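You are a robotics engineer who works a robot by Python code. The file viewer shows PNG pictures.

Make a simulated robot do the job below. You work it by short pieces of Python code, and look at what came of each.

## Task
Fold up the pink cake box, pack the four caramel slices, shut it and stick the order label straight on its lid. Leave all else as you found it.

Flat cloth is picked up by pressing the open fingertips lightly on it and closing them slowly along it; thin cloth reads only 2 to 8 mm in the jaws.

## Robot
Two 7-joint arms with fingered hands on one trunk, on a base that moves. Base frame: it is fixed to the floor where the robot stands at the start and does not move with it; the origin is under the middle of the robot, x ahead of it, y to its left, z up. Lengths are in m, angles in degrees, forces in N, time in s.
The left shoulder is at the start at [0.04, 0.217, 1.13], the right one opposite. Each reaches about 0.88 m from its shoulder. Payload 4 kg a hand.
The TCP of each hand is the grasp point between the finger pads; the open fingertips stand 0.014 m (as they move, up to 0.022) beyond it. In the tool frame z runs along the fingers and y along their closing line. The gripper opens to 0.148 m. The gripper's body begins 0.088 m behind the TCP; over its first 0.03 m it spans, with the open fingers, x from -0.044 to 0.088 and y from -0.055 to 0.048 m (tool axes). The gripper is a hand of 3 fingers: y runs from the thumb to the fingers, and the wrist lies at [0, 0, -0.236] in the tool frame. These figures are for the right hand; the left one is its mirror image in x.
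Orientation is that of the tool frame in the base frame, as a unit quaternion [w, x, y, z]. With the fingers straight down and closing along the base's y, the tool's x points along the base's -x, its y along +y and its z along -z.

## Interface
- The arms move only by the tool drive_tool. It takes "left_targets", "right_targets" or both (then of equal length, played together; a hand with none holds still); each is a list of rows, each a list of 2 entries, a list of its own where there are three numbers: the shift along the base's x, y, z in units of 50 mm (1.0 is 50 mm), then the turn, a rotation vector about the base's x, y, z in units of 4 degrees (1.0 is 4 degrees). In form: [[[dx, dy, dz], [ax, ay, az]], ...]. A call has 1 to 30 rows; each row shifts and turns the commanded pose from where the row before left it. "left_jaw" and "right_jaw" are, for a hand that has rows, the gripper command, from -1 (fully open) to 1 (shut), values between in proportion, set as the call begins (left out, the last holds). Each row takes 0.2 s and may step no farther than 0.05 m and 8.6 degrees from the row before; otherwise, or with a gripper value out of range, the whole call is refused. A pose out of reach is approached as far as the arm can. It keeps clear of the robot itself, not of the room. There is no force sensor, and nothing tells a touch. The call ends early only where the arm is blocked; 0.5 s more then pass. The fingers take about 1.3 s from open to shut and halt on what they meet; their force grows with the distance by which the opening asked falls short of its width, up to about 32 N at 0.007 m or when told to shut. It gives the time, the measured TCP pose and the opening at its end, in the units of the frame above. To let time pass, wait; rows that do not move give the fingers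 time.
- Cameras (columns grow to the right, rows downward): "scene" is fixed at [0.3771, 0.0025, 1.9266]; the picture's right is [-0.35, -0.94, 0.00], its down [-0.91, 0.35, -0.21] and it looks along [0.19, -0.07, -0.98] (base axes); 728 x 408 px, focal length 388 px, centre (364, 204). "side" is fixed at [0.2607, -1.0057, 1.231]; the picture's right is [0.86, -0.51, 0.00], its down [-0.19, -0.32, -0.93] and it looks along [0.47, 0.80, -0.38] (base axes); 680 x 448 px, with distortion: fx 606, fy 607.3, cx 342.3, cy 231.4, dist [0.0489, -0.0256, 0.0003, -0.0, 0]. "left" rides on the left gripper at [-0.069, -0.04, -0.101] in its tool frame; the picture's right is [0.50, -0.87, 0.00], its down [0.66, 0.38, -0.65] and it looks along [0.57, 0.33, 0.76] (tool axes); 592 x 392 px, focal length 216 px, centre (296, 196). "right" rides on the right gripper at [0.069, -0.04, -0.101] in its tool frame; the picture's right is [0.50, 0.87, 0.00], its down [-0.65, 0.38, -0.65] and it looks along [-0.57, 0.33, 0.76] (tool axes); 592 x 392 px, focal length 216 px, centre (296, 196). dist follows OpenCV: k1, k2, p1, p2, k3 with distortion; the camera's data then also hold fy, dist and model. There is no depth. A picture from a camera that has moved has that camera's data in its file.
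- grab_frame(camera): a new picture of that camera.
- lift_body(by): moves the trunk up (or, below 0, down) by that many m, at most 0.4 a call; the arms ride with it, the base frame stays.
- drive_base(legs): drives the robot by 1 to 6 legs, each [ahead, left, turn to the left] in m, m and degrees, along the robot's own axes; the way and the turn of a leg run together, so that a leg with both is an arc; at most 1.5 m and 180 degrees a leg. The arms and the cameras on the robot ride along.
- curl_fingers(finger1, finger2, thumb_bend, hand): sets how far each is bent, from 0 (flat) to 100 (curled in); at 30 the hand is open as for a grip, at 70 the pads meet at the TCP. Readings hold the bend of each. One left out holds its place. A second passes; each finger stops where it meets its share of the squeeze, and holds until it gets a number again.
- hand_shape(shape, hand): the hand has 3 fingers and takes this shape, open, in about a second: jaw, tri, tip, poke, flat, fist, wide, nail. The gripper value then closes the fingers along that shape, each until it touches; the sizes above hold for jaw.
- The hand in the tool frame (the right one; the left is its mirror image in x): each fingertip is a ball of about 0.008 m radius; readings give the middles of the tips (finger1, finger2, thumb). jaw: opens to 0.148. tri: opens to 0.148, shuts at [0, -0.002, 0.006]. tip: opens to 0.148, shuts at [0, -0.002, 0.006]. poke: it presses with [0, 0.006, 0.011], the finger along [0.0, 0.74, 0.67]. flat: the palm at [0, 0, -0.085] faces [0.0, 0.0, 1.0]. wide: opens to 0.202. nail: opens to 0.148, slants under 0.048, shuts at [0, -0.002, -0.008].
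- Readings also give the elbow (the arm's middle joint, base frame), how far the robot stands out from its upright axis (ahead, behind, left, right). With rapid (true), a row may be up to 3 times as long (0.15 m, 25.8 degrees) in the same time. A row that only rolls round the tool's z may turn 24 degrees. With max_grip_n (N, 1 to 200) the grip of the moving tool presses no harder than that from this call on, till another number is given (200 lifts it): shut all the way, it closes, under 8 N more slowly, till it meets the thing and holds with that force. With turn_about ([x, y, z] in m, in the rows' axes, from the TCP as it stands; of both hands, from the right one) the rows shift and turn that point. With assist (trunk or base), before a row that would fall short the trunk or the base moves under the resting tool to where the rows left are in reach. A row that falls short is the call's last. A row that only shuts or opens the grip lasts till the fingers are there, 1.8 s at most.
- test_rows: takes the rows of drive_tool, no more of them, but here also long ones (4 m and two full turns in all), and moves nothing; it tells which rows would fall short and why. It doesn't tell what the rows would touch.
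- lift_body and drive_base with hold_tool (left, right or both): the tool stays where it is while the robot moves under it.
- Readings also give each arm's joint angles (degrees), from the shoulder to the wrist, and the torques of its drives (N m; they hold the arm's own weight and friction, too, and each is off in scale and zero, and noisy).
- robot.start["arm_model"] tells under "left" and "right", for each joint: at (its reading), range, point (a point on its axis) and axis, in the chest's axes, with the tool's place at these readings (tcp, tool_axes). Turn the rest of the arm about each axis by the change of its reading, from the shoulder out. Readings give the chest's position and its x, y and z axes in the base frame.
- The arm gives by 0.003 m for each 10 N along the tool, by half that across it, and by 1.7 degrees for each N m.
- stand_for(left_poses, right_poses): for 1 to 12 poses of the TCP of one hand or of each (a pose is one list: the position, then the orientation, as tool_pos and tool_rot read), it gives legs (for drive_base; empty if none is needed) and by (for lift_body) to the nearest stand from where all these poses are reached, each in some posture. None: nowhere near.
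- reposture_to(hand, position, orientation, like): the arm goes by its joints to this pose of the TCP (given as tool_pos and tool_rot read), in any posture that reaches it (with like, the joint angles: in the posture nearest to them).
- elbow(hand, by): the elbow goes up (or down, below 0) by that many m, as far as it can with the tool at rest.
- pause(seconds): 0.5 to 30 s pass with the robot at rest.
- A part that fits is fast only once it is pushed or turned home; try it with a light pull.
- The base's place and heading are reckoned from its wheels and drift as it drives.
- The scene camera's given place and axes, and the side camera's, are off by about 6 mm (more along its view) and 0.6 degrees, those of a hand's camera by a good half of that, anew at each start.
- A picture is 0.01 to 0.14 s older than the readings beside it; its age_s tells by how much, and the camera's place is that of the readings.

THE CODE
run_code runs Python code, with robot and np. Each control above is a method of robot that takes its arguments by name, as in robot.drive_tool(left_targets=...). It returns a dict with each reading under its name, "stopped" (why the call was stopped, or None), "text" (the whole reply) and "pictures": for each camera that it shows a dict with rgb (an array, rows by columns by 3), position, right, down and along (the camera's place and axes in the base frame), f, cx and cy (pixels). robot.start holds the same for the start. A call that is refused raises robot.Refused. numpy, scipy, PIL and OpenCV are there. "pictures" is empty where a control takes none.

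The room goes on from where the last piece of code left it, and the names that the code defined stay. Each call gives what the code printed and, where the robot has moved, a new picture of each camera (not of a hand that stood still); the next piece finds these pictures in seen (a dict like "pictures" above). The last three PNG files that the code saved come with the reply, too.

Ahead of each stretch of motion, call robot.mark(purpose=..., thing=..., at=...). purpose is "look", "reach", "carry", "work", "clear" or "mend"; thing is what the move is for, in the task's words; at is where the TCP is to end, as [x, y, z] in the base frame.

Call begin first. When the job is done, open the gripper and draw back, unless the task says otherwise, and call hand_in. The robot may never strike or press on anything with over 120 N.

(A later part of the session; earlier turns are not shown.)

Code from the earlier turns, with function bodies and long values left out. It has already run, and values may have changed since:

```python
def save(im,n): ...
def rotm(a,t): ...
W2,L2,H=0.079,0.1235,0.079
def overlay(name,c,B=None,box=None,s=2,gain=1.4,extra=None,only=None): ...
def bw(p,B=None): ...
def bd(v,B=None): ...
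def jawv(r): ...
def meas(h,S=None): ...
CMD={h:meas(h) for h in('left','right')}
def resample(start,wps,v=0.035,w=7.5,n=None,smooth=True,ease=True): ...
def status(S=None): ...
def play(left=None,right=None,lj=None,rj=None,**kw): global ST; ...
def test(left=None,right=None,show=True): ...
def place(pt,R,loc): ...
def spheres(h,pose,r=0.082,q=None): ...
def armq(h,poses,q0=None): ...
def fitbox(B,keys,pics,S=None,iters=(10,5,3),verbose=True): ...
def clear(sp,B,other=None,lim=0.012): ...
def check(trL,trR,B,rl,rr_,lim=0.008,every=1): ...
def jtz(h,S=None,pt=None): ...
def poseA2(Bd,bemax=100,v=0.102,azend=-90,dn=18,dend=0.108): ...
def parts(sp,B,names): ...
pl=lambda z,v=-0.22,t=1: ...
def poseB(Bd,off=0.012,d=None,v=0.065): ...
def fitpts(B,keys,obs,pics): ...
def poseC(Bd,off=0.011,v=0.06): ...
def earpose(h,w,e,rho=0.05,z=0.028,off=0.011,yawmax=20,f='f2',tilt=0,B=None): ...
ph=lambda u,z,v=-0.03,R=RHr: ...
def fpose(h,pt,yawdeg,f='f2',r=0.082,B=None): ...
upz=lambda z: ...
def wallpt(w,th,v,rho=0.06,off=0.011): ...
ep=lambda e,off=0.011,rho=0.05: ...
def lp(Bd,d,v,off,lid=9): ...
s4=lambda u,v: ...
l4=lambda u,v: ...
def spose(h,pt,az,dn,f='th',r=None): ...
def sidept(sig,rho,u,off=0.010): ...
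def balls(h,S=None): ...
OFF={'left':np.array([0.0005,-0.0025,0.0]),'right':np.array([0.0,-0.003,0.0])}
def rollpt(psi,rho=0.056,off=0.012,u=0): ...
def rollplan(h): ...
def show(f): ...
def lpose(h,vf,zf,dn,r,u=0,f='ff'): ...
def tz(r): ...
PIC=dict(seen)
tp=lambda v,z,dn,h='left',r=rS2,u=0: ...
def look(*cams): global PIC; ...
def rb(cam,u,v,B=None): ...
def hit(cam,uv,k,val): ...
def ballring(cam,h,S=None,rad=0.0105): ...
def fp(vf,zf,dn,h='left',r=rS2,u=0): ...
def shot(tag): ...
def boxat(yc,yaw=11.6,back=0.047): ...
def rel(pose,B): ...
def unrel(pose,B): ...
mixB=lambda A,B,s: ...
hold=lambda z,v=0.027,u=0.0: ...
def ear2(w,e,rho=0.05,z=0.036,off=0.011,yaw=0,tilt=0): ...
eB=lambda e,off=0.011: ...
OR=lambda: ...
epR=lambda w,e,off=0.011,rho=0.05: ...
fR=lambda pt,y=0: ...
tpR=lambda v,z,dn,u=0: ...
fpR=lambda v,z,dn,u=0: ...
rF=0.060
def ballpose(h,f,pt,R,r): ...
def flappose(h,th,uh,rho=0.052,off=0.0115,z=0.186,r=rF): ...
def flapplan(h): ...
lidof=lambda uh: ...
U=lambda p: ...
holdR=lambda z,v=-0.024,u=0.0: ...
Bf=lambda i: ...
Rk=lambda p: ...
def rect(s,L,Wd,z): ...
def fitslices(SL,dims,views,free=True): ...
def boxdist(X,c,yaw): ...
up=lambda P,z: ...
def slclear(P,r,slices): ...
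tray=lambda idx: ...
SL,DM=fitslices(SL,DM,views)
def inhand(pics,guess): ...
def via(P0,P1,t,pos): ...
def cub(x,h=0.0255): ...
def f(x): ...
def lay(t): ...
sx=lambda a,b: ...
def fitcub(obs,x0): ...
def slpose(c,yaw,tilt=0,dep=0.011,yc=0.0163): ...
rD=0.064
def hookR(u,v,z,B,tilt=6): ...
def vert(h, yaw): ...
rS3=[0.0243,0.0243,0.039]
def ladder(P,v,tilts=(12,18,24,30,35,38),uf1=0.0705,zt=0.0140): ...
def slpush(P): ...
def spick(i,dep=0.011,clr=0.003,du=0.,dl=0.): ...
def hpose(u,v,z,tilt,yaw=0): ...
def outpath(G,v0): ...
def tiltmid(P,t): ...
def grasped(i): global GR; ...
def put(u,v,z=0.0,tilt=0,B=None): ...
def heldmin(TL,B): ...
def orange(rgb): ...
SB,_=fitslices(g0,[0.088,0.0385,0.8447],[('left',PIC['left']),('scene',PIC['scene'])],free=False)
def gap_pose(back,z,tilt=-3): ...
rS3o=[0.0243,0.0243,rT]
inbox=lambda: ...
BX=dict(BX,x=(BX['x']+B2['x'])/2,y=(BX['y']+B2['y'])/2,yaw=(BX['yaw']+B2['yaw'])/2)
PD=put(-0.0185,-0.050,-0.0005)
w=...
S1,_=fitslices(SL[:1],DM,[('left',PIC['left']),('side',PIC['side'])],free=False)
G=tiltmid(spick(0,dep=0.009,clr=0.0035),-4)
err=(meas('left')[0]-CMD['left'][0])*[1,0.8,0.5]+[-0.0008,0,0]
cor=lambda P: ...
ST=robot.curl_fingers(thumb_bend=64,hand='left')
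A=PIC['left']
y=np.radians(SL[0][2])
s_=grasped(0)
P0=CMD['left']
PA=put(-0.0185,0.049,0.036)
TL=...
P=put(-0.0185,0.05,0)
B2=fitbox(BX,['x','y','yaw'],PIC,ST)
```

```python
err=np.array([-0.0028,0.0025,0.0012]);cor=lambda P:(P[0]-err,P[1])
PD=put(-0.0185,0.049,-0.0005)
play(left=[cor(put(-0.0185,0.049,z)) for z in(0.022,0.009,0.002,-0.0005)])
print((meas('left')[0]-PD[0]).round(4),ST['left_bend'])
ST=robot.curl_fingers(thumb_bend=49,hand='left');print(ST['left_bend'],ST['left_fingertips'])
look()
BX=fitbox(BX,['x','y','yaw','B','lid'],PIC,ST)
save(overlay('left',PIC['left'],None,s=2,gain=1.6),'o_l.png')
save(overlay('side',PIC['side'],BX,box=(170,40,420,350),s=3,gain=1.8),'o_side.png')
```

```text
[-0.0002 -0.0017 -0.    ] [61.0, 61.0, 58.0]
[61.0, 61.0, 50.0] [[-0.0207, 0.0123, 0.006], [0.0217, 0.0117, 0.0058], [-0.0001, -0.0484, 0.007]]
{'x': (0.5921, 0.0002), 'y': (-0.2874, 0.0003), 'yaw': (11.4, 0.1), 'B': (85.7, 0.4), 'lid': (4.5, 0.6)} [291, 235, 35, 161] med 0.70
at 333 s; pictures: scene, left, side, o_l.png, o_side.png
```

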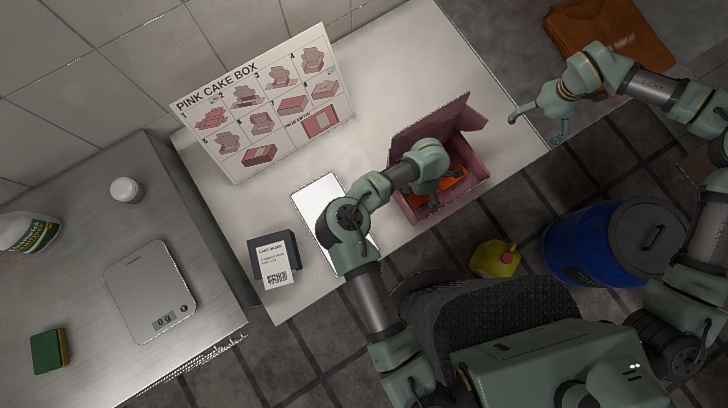

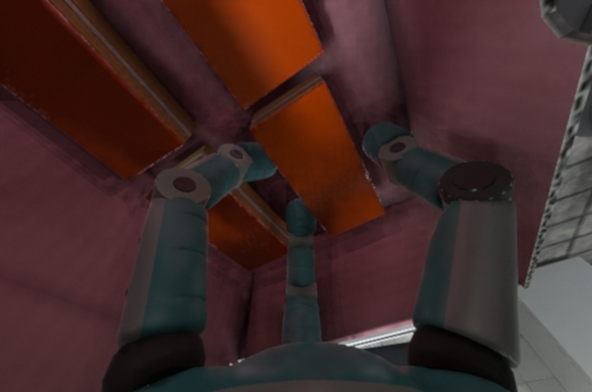

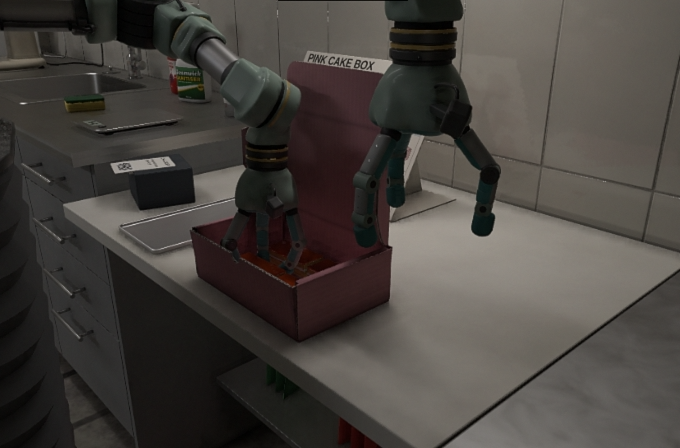

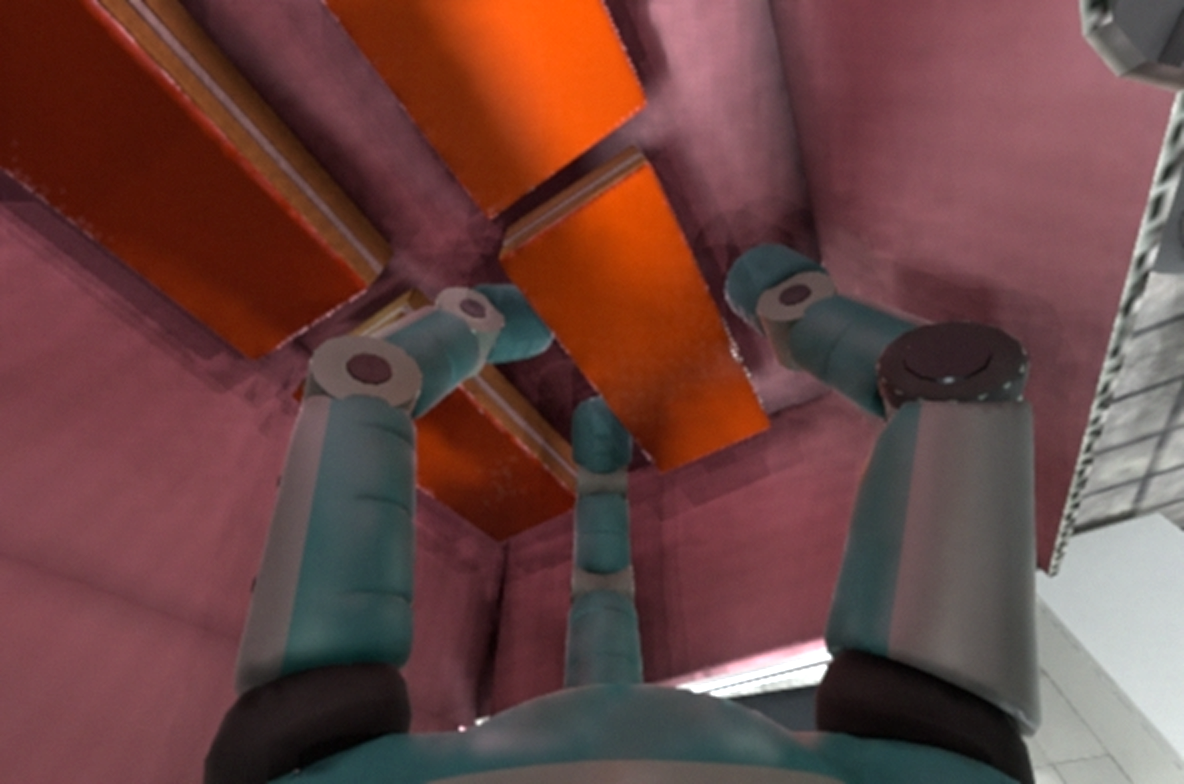

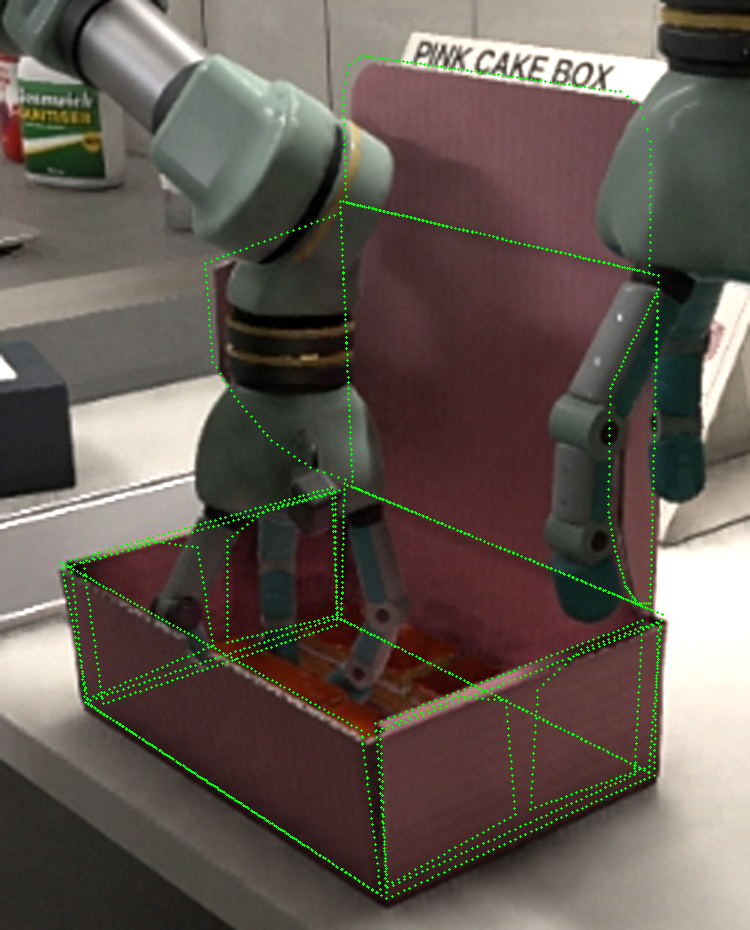

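```python
print(robot.start['arm_model']['left']['range'])
BX.update(fL=54,fR=61)
def hingept(B): b=np.radians(B['B']);return np.array([W2+H*np.cos(b),-0.001+H*np.sin(b)])
RHO=0.052;VP=0.035
def tuckpose(th,lam,lead=0,rho=RHO,B=None):
    B=B or BX;t,l=np.radians([th,lam]);P=hingept(B)+0.154*np.array([np.sin(l),np.cos(l)])+rho*np.array([-np.sin(t-l),np.cos(t-l)])
    return place(bw([P[0],VP,P[1]],B),rotm(bd([0,1,0],B),-np.radians(th-lam+lead))@vert('left',0),np.array([0,-0.002,0.007]))
def Bt(th,lam): return dict(BX,tuck=th,lid=90-BX['B']-lam)
lam0=90-BX['B']-BX['lid'];print(lam0)
P0=CMD['left']
PP=tuckpose(0,lam0,12,rho=0.092)
w=[(P0[0]+bd([0.003,0,0.012]),P0[1]),(P0[0]+bd([0.003,0,0.06]),P0[1]),hpose(-0.005,0.045,0.16,5),hpose(0.012,0.04,0.28,14),hpose(0.045,VP,0.337,16),PP]
TL=resample(P0,w,v=0.036)
TL2=[tuckpose(0,lam0,10,rho=0.075),tuckpose(0,lam0,8,rho=0.06),tuckpose(0,lam0,7)]
rC=0.040
def stead(z,r=rC): return ballpose('right','f2',[-0.045,-0.1195,z],vert('right',119),r)
TR=resample(CMD['right'],[stead(0.15),stead(0.105)],v=0.03);TR=[CMD['right']]*(len(TL)-len(TR))+TR
check(TL,TR,BX,0.03,rC,lim=0.012);test(left=TL+TL2,right=TR)
seq=[(8,1,9),(17,3.5,8),(27,6,6),(37,8.3,5),(47,10.5,4),(57,12.7,3),(67,15,2),(77,17,1),(87,19.3,0),(97,21.5,-1),(106,23.5,-2),(113,25,-3),(117,26,-4)]
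fold=[tuckpose(*s) for s in seq]
check(TL+TL2+fold,TR+[stead(0.088)],lambda i:BX if i<len(TL)+3 else Bt(*seq[i-len(TL)-3][:2]),lambda i:0.03 if i<len(TL)+3 else 0.008,rC,lim=0.012)
test(left=TL+TL2+fold)
```

```text
[[-66.0, 170.0], [-23.0, 147.0], [-147.0, 147.0], [2.0, 144.0], [-164.0, 164.0], [-164.0, 164.0], [-172.0, 172.0]]
-0.17108373884125072
0 L {'tuck': 'wrist 11', 'iL': 'f20 9'} R {}
1 L {'tuck': 'wrist 10'} R {}
10 L {'tuck': 'f12 11'} R {}
N 12 ik 0.0001 0.0 [ 119.   10. -108.   68.  142. -103.  103.] [ 109.   30. -126.   99.  -97.   74.   84.]
every row is in reach
left fingertips at the last pose, as now bent (base frame): [[0.683, -0.253, 1.108], [0.675, -0.211, 1.108], [0.621, -0.244, 1.099]]
right fingertips at the last pose, as now bent (base frame): [[0.495, -0.465, 0.926], [0.579, -0.394, 0.926], [0.599, -0.502, 0.926]]
0 L {'tuck': 'wrist 11', 'iL': 'f20 9'} R {}
1 L {'tuck': 'wrist 10'} R {}
10 L {'tuck': 'f12 11'} R {}
12 L {'tuck': 'f22 5'} R {'eFR': 'f22 -0', 'oR': 'f22 -1', 'iR': 'f22 2'}
13 L {'tuck': 'f12 5'} R {'eFR': 'f22 -0', 'oR': 'f22 -1', 'iR': 'f22 2'}
14 L {'tuck': 'f12 5'} R {'eFR': 'f22 -0', 'oR': 'f22 -1', 'iR': 'f22 2'}
15 L {'tuck': 'f12 -6'} R {'eFR': 'f22 -0', 'oR': 'f22 -1', 'iR': 'f22 2'}
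16 L {'tuck': 'f22 -6'} R {'eFR': 'f22 -0', 'oR': 'f22 -1', 'iR': 'f22 2'}
17 L {'tuck': 'f12 -6'} R {'eFR': 'f22 -0', 'oR': 'f22 -1', 'iR': 'f22 2'}
18 L {'tuck': 'f12 -7'} R {'eFR': 'f22 -0', 'oR': 'f22 -1', 'iR': 'f22 2'}
19 L {'tuck': 'f22 -7'} R {'eFR': 'f22 -0', 'oR': 'f22 -1', 'iR': 'f22 2'}
20 L {'tuck': 'f12 -7'} R {'eFR': 'f22 -0', 'oR': 'f22 -1', 'iR': 'f22 2'}
21 L {'tuck': 'f22 -7'} R {'eFR': 'f22 -0', 'oR': 'f22 -1', 'iR': 'f22 2'}
22 L {'tuck': 'f22 -7'} R {'eFR': 'f22 -0', 'oR': 'f22 -1', 'iR': 'f22 2'}
23 L {'tuck': 'f12 -7'} R {'eFR': 'f22 -0', 'oR': 'f22 -1', 'iR': 'f22 2'}
24 L {'tuck': 'f12 -7'} R {'eFR': 'f22 -0', 'oR': 'f22 -1', 'iR': 'f22 2'}
25 L {'tuck': 'f22 -7'} R {'eFR': 'f22 -0', 'oR': 'f22 -1', 'iR': 'f22 2'}
26 L {'tuck': 'f22 -7'} R {'eFR': 'f22 -0', 'oR': 'f22 -1', 'iR': 'f22 2'}
27 L {'tuck': 'f22 -7'} R {'eFR': 'f22 -0', 'oR': 'f22 -1', 'iR': 'f22 2'}
N 28 ik 0.0003 0.0 [  78.   11. -105.  108.   57. -153.  169.] [ 107.   30. -126.   98.  -98.   72.   85.]
every row is in reach
left fingertips at the last pose, as now bent (base frame): [[0.685, -0.252, 1.051], [0.677, -0.21, 1.051], [0.679, -0.232, 0.991]]
at 333 s; pictures: scene, side
```

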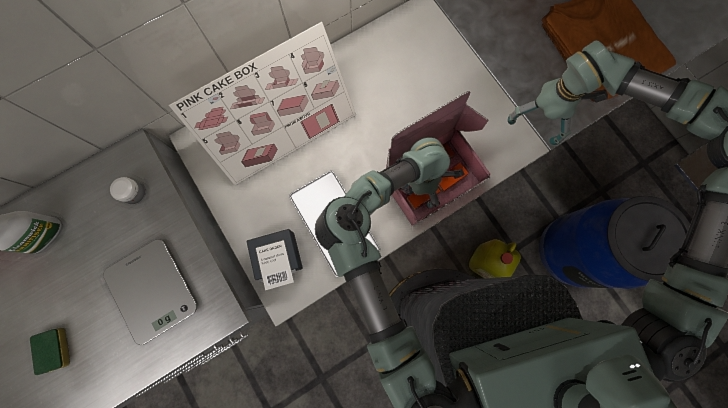

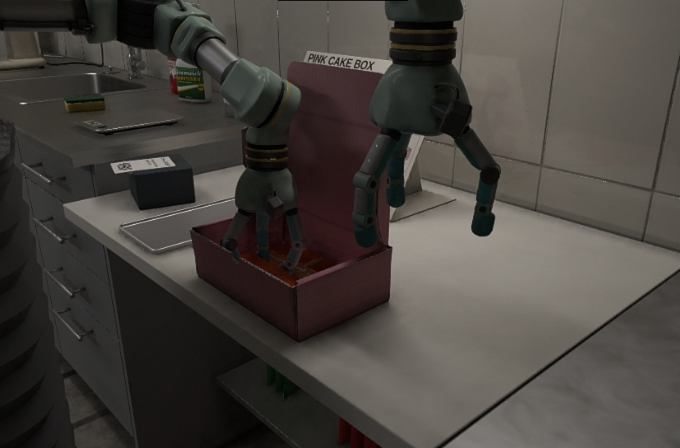

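```python
q,e=armq('left',TL+TL2+fold);print(q[len(TL):].round(0))
print(test(left=TL+TL2+fold,show=False).keys())
print(np.round(robot.start['arm_model']['left']['axis'],2))
```

```text
[[ 117.   10. -108.   68.  142. -103.  102.]
 [ 115.   10. -108.   67.  143. -103.  102.]
 [ 114.    9. -108.   66.  143. -103.  101.]
 [ 117.   11. -110.   78.  132.  -95.  107.]
 [ 119.   12. -111.   84.  125.  -92.  112.]
 [ 120.   12. -113.   89.  119.  -89.  117.]
 [ 121.   11. -116.   96.  110.  -87.  125.]
 [ 122.   10. -119.  101.  102.  -87.  134.]
 [ 122.    8. -122.  106.   95.  -88.  144.]
 [ 122.    5. -126.  109.   89.  -91.  154.]
 [ 122.    1. -130.  112.   84.  -96.  164.]
 [ 102.   10. -112.  113.   82. -131.  169.]
 [  86.   12. -100.  112.   75. -150.  169.]
 [  81.   12. -101.  111.   66. -153.  169.]
 [  79.   12. -103.  109.   60. -153.  169.]
 [  78.   11. -105.  108.   57. -153.  169.]]
dict_keys(['stopped', 'text', 'every row is in reach', 'left fingertips at the last pose, as now bent (base frame)', 'pictures'])
[[ 0.   -1.    0.  ]
 [-0.36  0.    0.93]
 [-0.89 -0.31 -0.34]
 [ 0.3   0.18 -0.94]
 [-0.6   0.8  -0.03]
 [ 0.25  0.83  0.5 ]
 [-0.01  0.    1.  ]]
at 333 s; pictures: scene, side
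```

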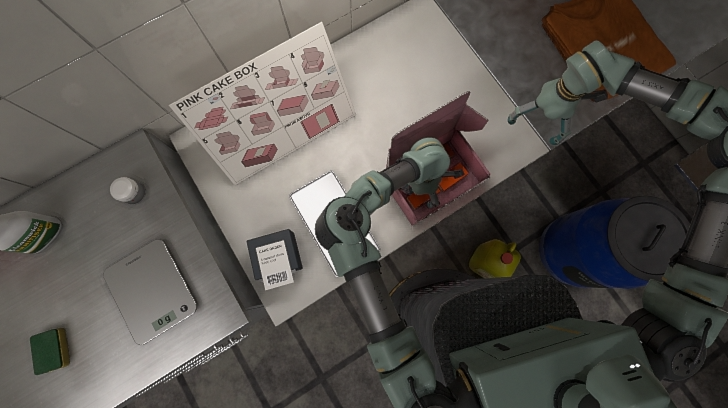

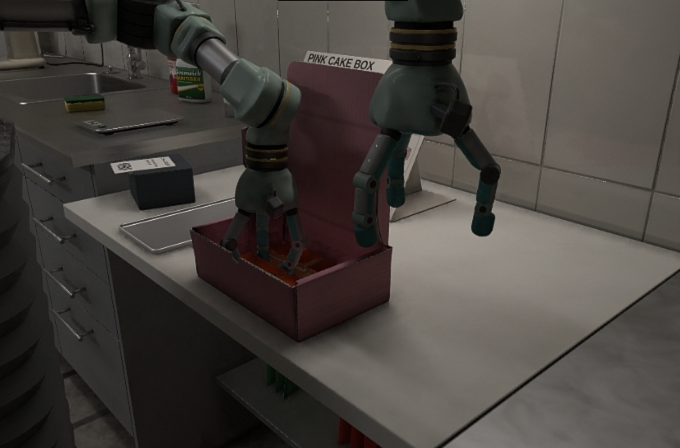

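```python
VP=-0.035
def tuckpose(th,lam,lead=0,rho=RHO,B=None,off=0.):
    B=B or BX;t,l=np.radians([th,lam]);P=hingept(B)+0.154*np.array([np.sin(l),np.cos(l)])+rho*np.array([-np.sin(t-l),np.cos(t-l)])
    return place(bw(np.array([P[0]+off,VP,P[1]])+OFF['right'],B),rotm(bd([0,1,0],B),-np.radians(th-lam+lead))@vert('right',180),np.array([0,-0.002,0.007]))
RLv=vert('left',-90)
def steadL(z,r=rF): return ballpose('left','f2',[-0.040,0.1195,z],RLv,r)
P0=CMD['left']
rise=[(P0[0]+bd([0.003,0,0.012]),P0[1]),(P0[0]+bd([0.003,0,0.04]),P0[1]),(P0[0]+bd([0.0,0.002,0.075]),P0[1])]
SL_=steadL(0.105)
TL=resample(rise[-1],[via(P0,SL_,0.2,bw([-0.03,0.06,0.128])),via(P0,SL_,0.55,bw([-0.07,0.10,0.138])),via(P0,SL_,0.85,bw([-0.09,0.14,0.13])),SL_],v=0.03,w=8.2)
P0=CMD['right'];PP=tuckpose(0,lam0,12,rho=0.095,off=0.004)
TR=resample(P0,[via(P0,PP,0.3,bw([-0.03,-0.24,0.27])),via(P0,PP,0.7,bw([0.02,-0.14,0.335])),via(P0,PP,0.95,bw([0.07,-0.06,0.345])),PP],v=0.03)
TRa=[P0]*2+TR;TLa=rise+TL
TR2=[tuckpose(0,lam0,10,rho=0.075,off=0.003),tuckpose(0,lam0,8,rho=0.06,off=0.001),tuckpose(0,lam0,7)]
fold=[tuckpose(*s) for s in seq]
N=max(len(TRa),len(TLa));TRa+=[TRa[-1]]*(N-len(TRa));TLa+=[TLa[-1]]*(N-len(TLa));print(len(TL),len(TR))
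check(TLa,TRa,BX,lambda i:rS3o if i<3 else rF,0.035,lim=0.012)
check(TLa+[steadL(0.088)],TRa+TR2+fold,lambda i:BX if i<N+3 else Bt(*seq[i-N-3][:2]),rF,lambda i:0.035 if i<N+3 else 0.008,lim=-0.008)
q,e=armq('right',TRa+TR2+fold);print(q[N::2].round(0));test(left=TLa,right=TRa+TR2+fold)
```

```text
13 13
0 L {'tuck': 'wrist 10', 'iL': 'f20 10'} R {}
1 L {'tuck': 'wrist 10'} R {}
3 L {'iL': 'f22 11'} R {}
14 L {} R {'tuck': 'f12 10'}
15 L {} R {'tuck': 'f12 10'}
N 16 ik 0.0002 0.0001 [ 92.  33. -99. 123. 117. -99.  47.] [ 121.    4. -117.   59.  -86.   92.    3.]
30 L {'other': 'wrist -2'} R {}
31 L {'other': 'wrist -9'} R {}
N 32 ik 0.0002 0.1183 [  90.   33. -100.  123.  114.  -98.   47.] [ 124.  -10. -144.  105. -161.   73.  121.]
[[ 119.    4. -117.   58.  -85.   93.    3.]
 [ 117.    3. -118.   56.  -85.   94.    1.]
 [ 120.   12. -116.   80.  -94.   74.   26.]
 [ 121.   16. -118.   95. -109.   62.   49.]
 [ 120.   18. -122.  108. -138.   58.   77.]
 [ 121.   15. -131.  113. -161.   61.   99.]
 [ 128.   -2. -144.  110. -161.   61.  120.]
 [ 125.   -9. -144.  106. -161.   71.  121.]]
right hand would fall short: row 25, 26, 27, 28, 29, 30 (row 25: joint 5 at its end (1 is at the shoulder); short by 0.004 m and 3.0 degrees; another posture of the arm reaches the last pose; with assist the robot looks for a place from which the rows are in reach)
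left fingertips at the last pose, as now bent (base frame): [[0.449, -0.172, 0.927], [0.491, -0.164, 0.927], [0.457, -0.109, 0.926]]
right fingertips at the last pose, as now bent (base frame): [[0.706, -0.356, 1.001], [0.684, -0.248, 1.001], [0.7, -0.301, 1.097]]
at 333 s; pictures: scene, side
```

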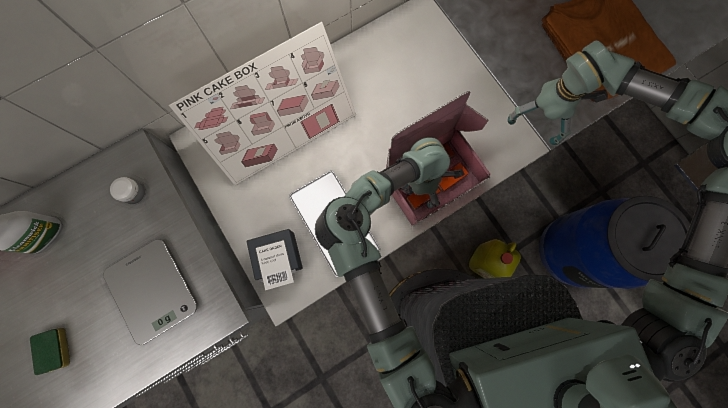

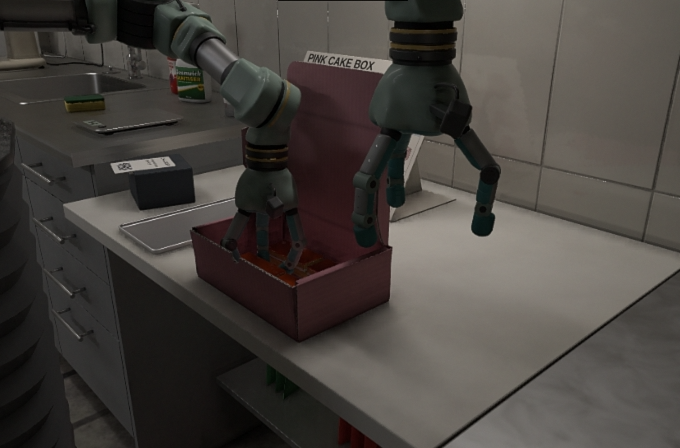

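```python
def tuckpose(h,yaw,sig,vp,th,lam,lead=0,rho=RHO,B=None,off=0.):
    B=B or BX;t,l=np.radians([th,lam]);P=hingept(B)+0.154*np.array([np.sin(l),np.cos(l)])+rho*np.array([-np.sin(t-l),np.cos(t-l)])
    R=rotm(bd([0,1,0],B),-np.radians(th-lam+lead))@rotm(bd([1,0,0],B),-np.radians(sig))@vert(h,yaw)   # sig>0: wrist toward +v
    return place(bw(np.array([P[0]+off,vp,P[1]])+OFF[h],B),R,np.array([0,-0.002,0.007]))
for h,yaw,vp in(('left',0,0.03),('right',180,-0.03)):
  for sig in(-60,-45,-30,-15,15,30,45):
    a=resample(CMD[h],[up(CMD[h],0.2 if h=='left' else 0.05),tuckpose(h,yaw,sig,vp,0,0,7)]);f=[tuckpose(h,yaw,sig,vp,*s) for s in seq]
    q,e=armq(h,a+f);qf=q[len(a)-1:]
    print(h,sig,'err %.3f'%e.max(),'step',abs(np.diff(qf,axis=0)).max().round(0),qf[0].round(0),qf[-1].round(0),'q5..7 max',abs(qf[:,4:]).max(0).round(0))
```

```text
left -60 err 0.099 step 40.0 [ 103.  -20. -125.   32.  161. -161.  123.] [  66.  -20.  -65.   32.   37. -161.  169.] q5..7 max [161. 161. 169.]
left -45 err 0.081 step 48.0 [ 103.  -20. -116.   25.  161. -161.  122.] [  68.  -20.  -78.   28.   49. -161.  169.] q5..7 max [161. 161. 169.]
left -30 err 0.062 step 26.0 [ 103.  -20. -102.   16.  150. -155.  113.] [ 106.  -20. -144.   71.  106. -119.  169.] q5..7 max [150. 155. 169.]
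left -15 err 0.064 step 15.0 [ 114.   -4. -116.   48.  154. -120.  103.] [ 111.  -20. -144.   82.   98. -110.  169.] q5..7 max [154. 120. 169.]
left 15 err 0.000 step 12.0 [ 111.   20. -101.   77.  134.  -89.   97.] [  93.   14. -124.  116.   43. -128.  169.] q5..7 max [134. 128. 169.]
left 30 err 0.000 step 13.0 [105.  30. -93.  86. 127. -76.  91.] [  83.   29. -112.  119.   10.  -96.  139.] q5..7 max [127.  96. 139.]
left 45 err 0.000 step 13.0 [ 96.  37. -85.  91. 123. -63.  82.] [ 63.  41. -85. 117.  -8. -55. 107.] q5..7 max [123.  63. 108.]
right -60 err 0.000 step 12.0 [ 93.  19. -92.  43. -57.  96. -30.] [ 57.  29. -57.  72. -52.  51. -93.] q5..7 max [57. 96. 93.]
right -45 err 0.000 step 14.0 [100.  18. -98.  50. -64.  91. -19.] [ 53.  34. -58.  90. -67.  22. -62.] q5..7 max [75. 91. 62.]
right -30 err 0.000 step 19.0 [ 107.   15. -104.   54.  -71.   89.  -10.] [  49.   34.  -58.  103. -161.   20.   30.] q5..7 max [161.  89.  60.]
right -15 err 0.038 step 35.0 [ 112.    9. -111.   56.  -79.   91.   -3.] [  22.   -8.   -5.  108. -161.   58.  -45.] q5..7 max [161.  91.  74.]
right 15 err 0.080 step 19.0 [ 119.   -7. -126.   53.  -91.  100.    3.] [ 121.  -17. -144.  102. -161.   91.  120.] q5..7 max [161. 100. 120.]
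right 30 err 0.046 step 20.0 [ 119.  -17. -134.   47.  -96.  107.    1.] [ 115.  -20. -144.   96. -161.  104.  114.] q5..7 max [161. 107. 114.]
right 45 err 0.033 step 16.0 [ 106.  -20. -113.   39. -150.  137.  -16.] [ 110.  -20. -144.   88. -161.  112.  107.] q5..7 max [161. 137. 107.]
at 333 s; pictures: none, as the robot has not moved
```

```python
TP=lambda th,lam,lead=0,rho=RHO,off=0.,B=None:tuckpose('left',0,31,0.02,th,lam,lead,rho,B,off)
P0=CMD['left'];PP=TP(0,lam0,12,rho=0.094,off=0.003);PP=(PP[0]+bd([0,0.02,0]),PP[1])
w=[(P0[0]+bd([0.003,0,0.012]),P0[1]),(P0[0]+bd([0.002,0,0.06]),P0[1]),via(P0,PP,0.3,bw([-0.008,0.048,0.16])),via(P0,PP,0.85,bw([0.012,0.048,0.28])),via(P0,PP,1,bw([0.048,0.048,0.342])),PP]
TL=resample(P0,w,v=0.036)
sh=lambda P,d:(P[0]+bd(d),P[1])
TL2=[sh(TP(0,lam0,10,rho=0.075,off=0.002),[0,0.011,0]),sh(TP(0,lam0,8,rho=0.06,off=0.001),[0,0.004,0]),TP(0,lam0,7)]
fold=[TP(*s) for s in seq]
TR=resample(CMD['right'],[stead(0.15,rD),stead(0.108,rD)],v=0.03);TR=[CMD['right']]*(len(TL)-len(TR))+TR
N=len(TL)
check(TL,TR,BX,rS3o,rD,lim=0.012)
check(TL+TL2+fold,TR+[stead(0.09,rD)],lambda i:dict(BX if i<N+3 else Bt(*seq[i-N-3][:2]),tuck=-90 if i>=N else 0),lambda i:0.03 if i<N+3 else 0.008,rD,lim=-0.003)
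for i in(3,6,9,12): print(i,clear(spheres('left',fold[i],0.008),Bt(*seq[i][:2]),spheres('right',stead(0.09,rD),rD),0.025))
test(left=TL+TL2+fold,right=TR)
```

```text
0 L {'tuck': 'wrist 11', 'iL': 'f20 11'} R {}
1 L {'tuck': 'wrist 11'} R {}
9 L {'tuck': 'f22 12'} R {}
10 L {'tuck': 'f22 2'} R {}
11 L {'tuck': 'f22 10'} R {}
N 12 ik 0.0 0.0 [109.  32. -93.  89. 126. -76.  92.] [ 110.   33. -127.  101.  -97.   74.   82.]
N 28 ik 0.0001 0.0 [  83.   28. -112.  118.    9.  -95.  139.] [ 108.   33. -127.  100.  -98.   72.   84.]
3 {'tuck': 'f12 -7'}
6 {'tuck': 'f12 -7'}
9 {'tuck': 'f22 -7'}
12 {'tuck': 'f22 -7'}
every row is in reach
left fingertips at the last pose, as now bent (base frame): [[0.677, -0.266, 1.051], [0.691, -0.225, 1.05], [0.682, -0.247, 0.99]]
right fingertips at the last pose, as now bent (base frame): [[0.487, -0.488, 0.929], [0.571, -0.416, 0.929], [0.591, -0.525, 0.929]]
at 333 s; pictures: scene, side
```

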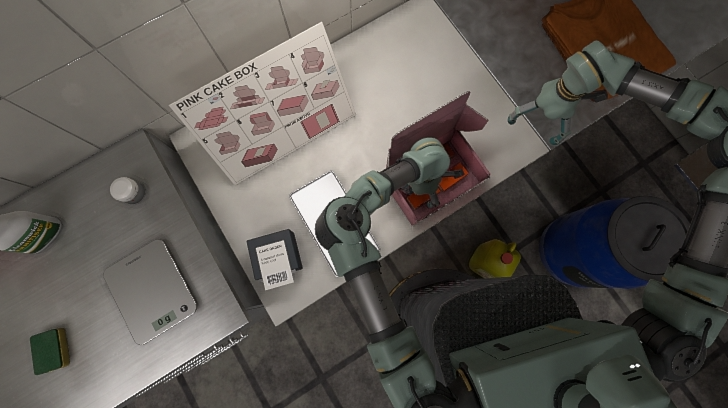

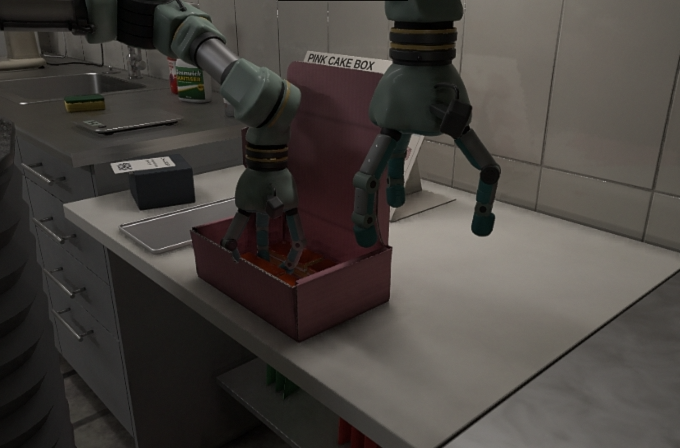

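```python
rC=0.039
PP=sh(TP(0,lam0,12,rho=0.102,off=0.003),[0,0.022,0])
w=[(P0[0]+bd([0.003,0,0.012]),P0[1]),(P0[0]+bd([0.001,0,0.06]),P0[1]),via(P0,PP,0.3,bw([-0.008,0.048,0.16])),via(P0,PP,0.85,bw([0.006,0.048,0.285])),via(P0,PP,1,bw([0.042,0.048,0.357])),PP]
TL=resample(P0,w,v=0.036)
TR=resample(CMD['right'],[stead(0.15,rC),stead(0.108,rC)],v=0.03);TR=[CMD['right']]*(len(TL)-len(TR))+TR
check(TL,TR,BX,rS3o,rC,lim=0.010)
robot.mark(purpose='reach',thing='front tuck of the cake box lid',at=TP(0,lam0,7)[0].tolist())
play(left=TL,right=TR,rj=jawv(rC))
look()
B2=fitbox(BX,['x','y','yaw','B','lid','tuck'],PIC,ST)
save(overlay('left',PIC['left'],B2,s=2,gain=1.3,extra=balls('left')),'o_l.png')
save(overlay('right',PIC['right'],B2,s=2,gain=1.3,extra=balls('right')),'o_r.png')
save(overlay('side',PIC['side'],B2,box=(170,0,470,350),s=3,gain=1.8),'o_side.png')
status()
```

```text
N 12 ik 0.0 0.0 [110.  32. -93.  88. 127. -77.  92.] [ 109.   30. -126.   99.  -96.   74.   84.]
{'x': (0.5932, 0.0002), 'y': (-0.2894, 0.0002), 'yaw': (11.0, 0.1), 'B': (87.1, 0.5), 'lid': (1.5, 0.8), 'tuck': (1.7, 0.9)} [282, 298, 100, 165] med 0.65
t 336.3 stopped: None
left pos [ 0.6657 -0.2244  1.1604] err mm [-3.5  0.9  0.3] deg 0.6 open 0.0477 bend [61.0, 61.0, 50.0] 
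   q [110.9, 32.4, -92.9, 89.9, 127.2, -77.1, 93.0] tq [17.56, -1.59, 6.9, -1.71, 0.02, 0.22, -0.02] 
   tips(box) [[0.0953, 0.0262, 0.3483], [0.0996, 0.0627, 0.3271], [0.0397, 0.0444, 0.3253]]
right pos [ 0.5593 -0.4525  0.934 ] err mm [-0.9  4.  -1. ] deg 0.2 open 0.0623 bend [53.0, 54.0, 53.0] 
   q [109.3, 30.3, -124.8, 100.6, -97.9, 74.6, 85.9] tq [17.27, -0.26, 5.68, -0.83, -0.08, 0.08, -0.09] 
   tips(box) [[-0.1041, -0.1551, 0.1091], [-0.0436, -0.1225, 0.1069], [-0.0452, -0.1886, 0.1076]]
at 336 s; pictures: scene, right, left, side, o_l.png, o_r.png, o_side.png
```

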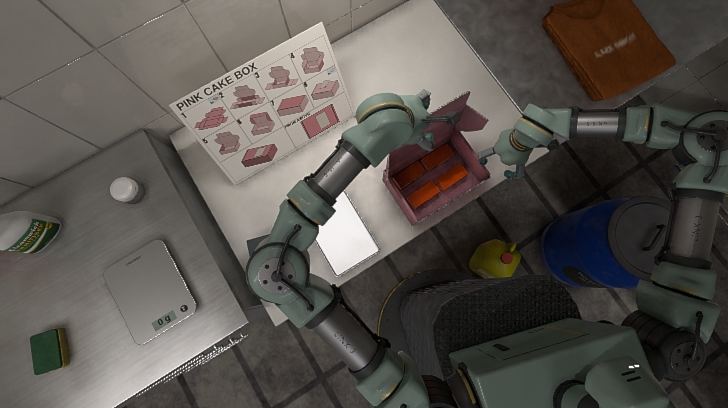

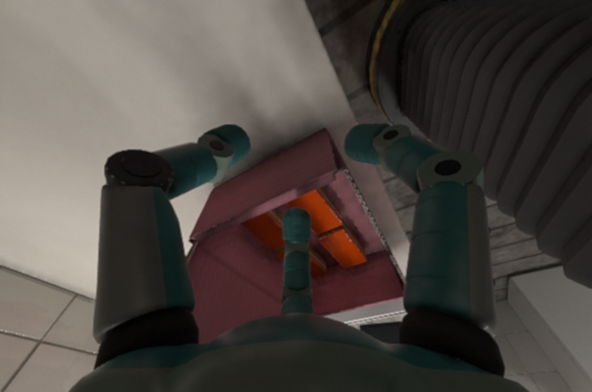

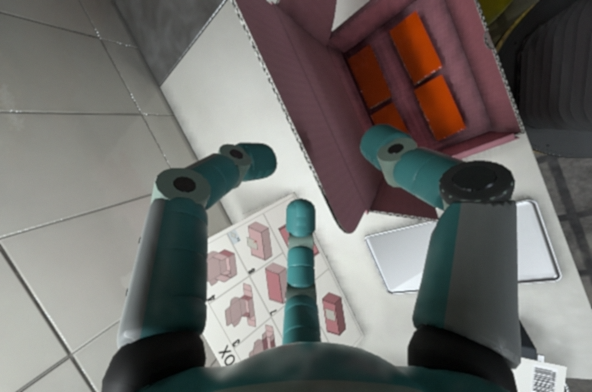

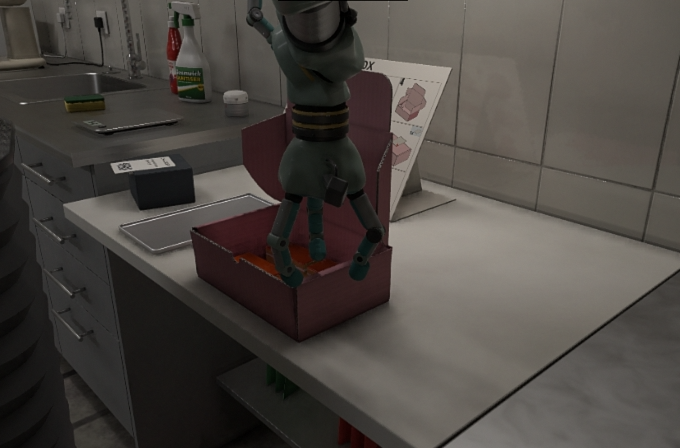

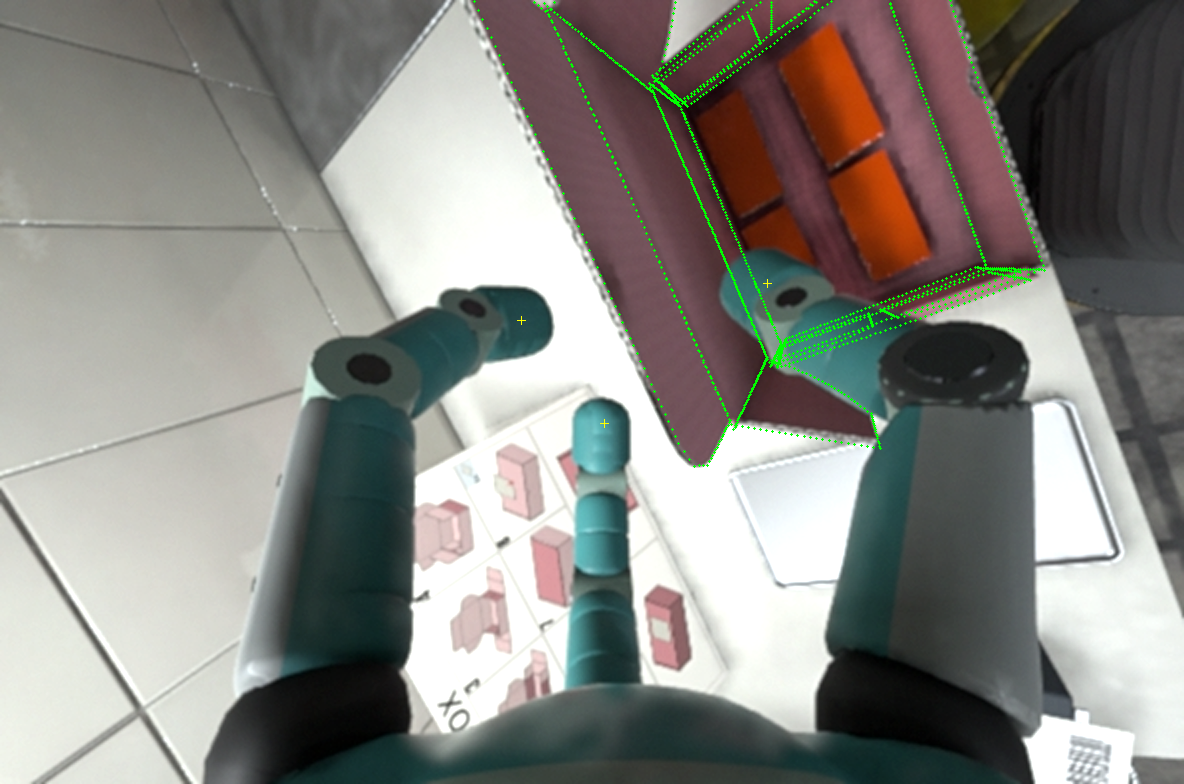

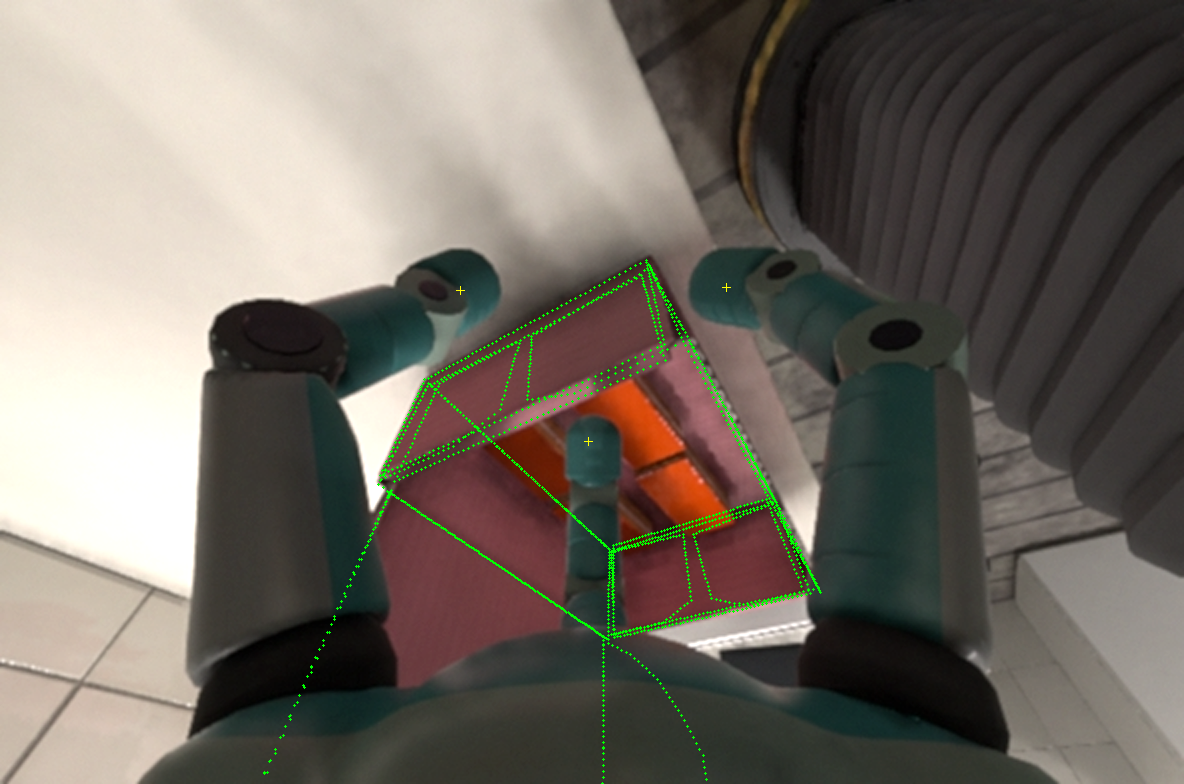

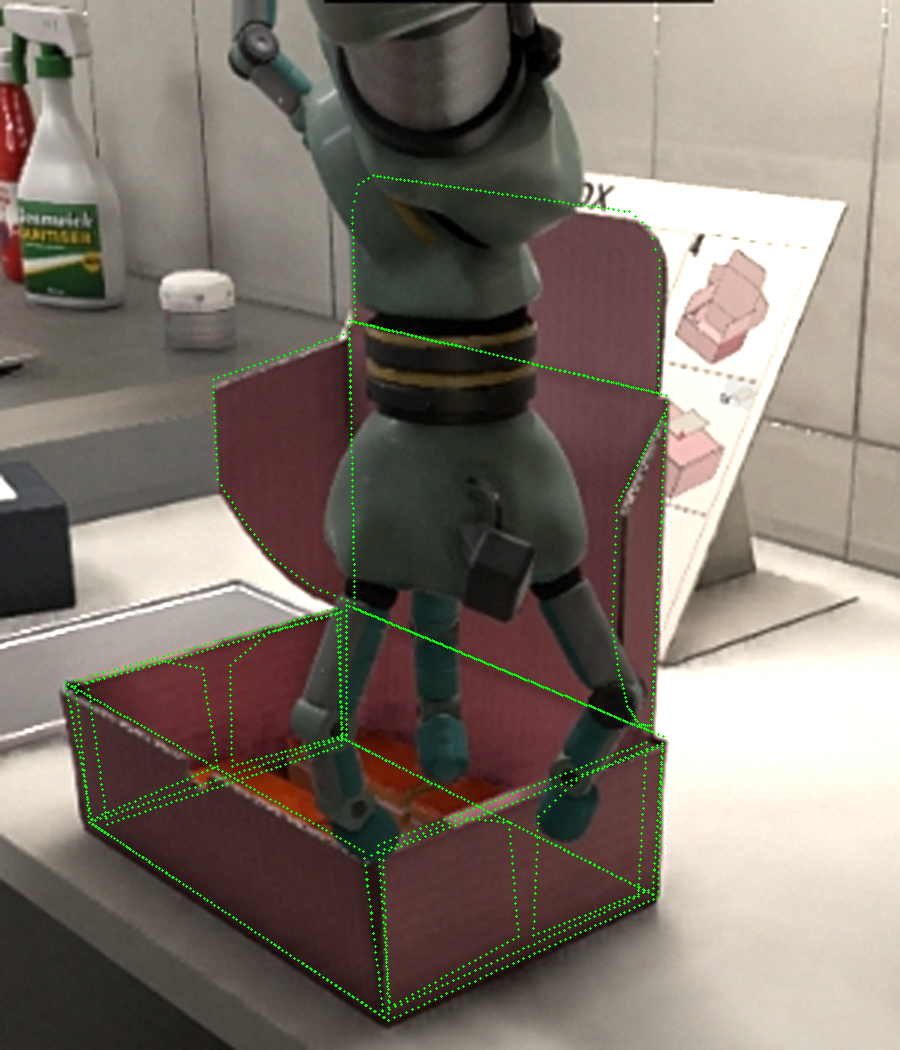

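```python
BX=dict(B2,fL=54,fR=61,tuck=0,lid=2.5);lam0=90-BX['B']-BX['lid'];print(lam0)
err=np.array([-0.003,0.001,0.0003]);cor=lambda P:(P[0]-err,P[1])
TL2=[sh(TP(0,lam0,11,rho=0.085,off=0.003),[0,0.016,0]),sh(TP(0,lam0,9,rho=0.068,off=0.002),[0,0.008,0]),sh(TP(0,lam0,8,rho=0.056,off=0.001),[0,0.002,0]),TP(0,lam0,7)]
play(left=[cor(P) for P in TL2],right=[stead(z,rC) for z in(0.1,0.093,0.089,0.0875)])
robot.mark(purpose='work',thing='front tuck of the cake box lid',at=TP(117,26,-4)[0].tolist())
play(left=[CMD['left']],lj=1,max_grip_n=14)
look()
B2=fitbox(BX,['x','y','yaw','lid','tuck'],PIC,ST)
save(overlay('left',PIC['left'],B2,s=2,gain=1.3),'o_l.png')
save(overlay('side',PIC['side'],B2,box=(170,0,470,350),s=3,gain=1.8),'o_side.png')
status()
```

```text
0.4090744245385878
{'x': (0.5929, 0.0002), 'y': (-0.2887, 0.0002), 'yaw': (11.3, 0.1), 'lid': (2.3, 0.2), 'tuck': (4.7, 0.6)} [261, 292, 91, 144] med 0.69
t 338.4 stopped: None
left pos [ 0.6733 -0.2508  1.1111] err mm [-2.5 -0.   1.3] deg 0.4 open 0.0363 bend [66.0, 66.0, 54.0] 
   q [104.8, 28.7, -93.1, 85.3, 127.2, -74.6, 91.1] tq [18.76, -0.72, 6.54, -1.06, 0.09, 0.14, 0.1] 
   tips(box) [[0.0934, 0.007, 0.2931], [0.0958, 0.0317, 0.2797], [0.0495, 0.0198, 0.2823]]
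right pos [ 0.5595 -0.4548  0.9156] err mm [-0.8  3.5  1.1] deg 0.4 open 0.0624 bend [53.0, 54.0, 53.0] 
   q [107.1, 30.8, -125.1, 100.4, -99.4, 72.6, 87.1] tq [14.93, -0.21, 3.88, 0.37, 0.0, 0.31, -0.1] 
   tips(box) [[-0.1041, -0.1557, 0.0905], [-0.0457, -0.1243, 0.091], [-0.045, -0.189, 0.089]]
at 340 s; pictures: scene, right, left, side, o_l.png, o_side.png
```

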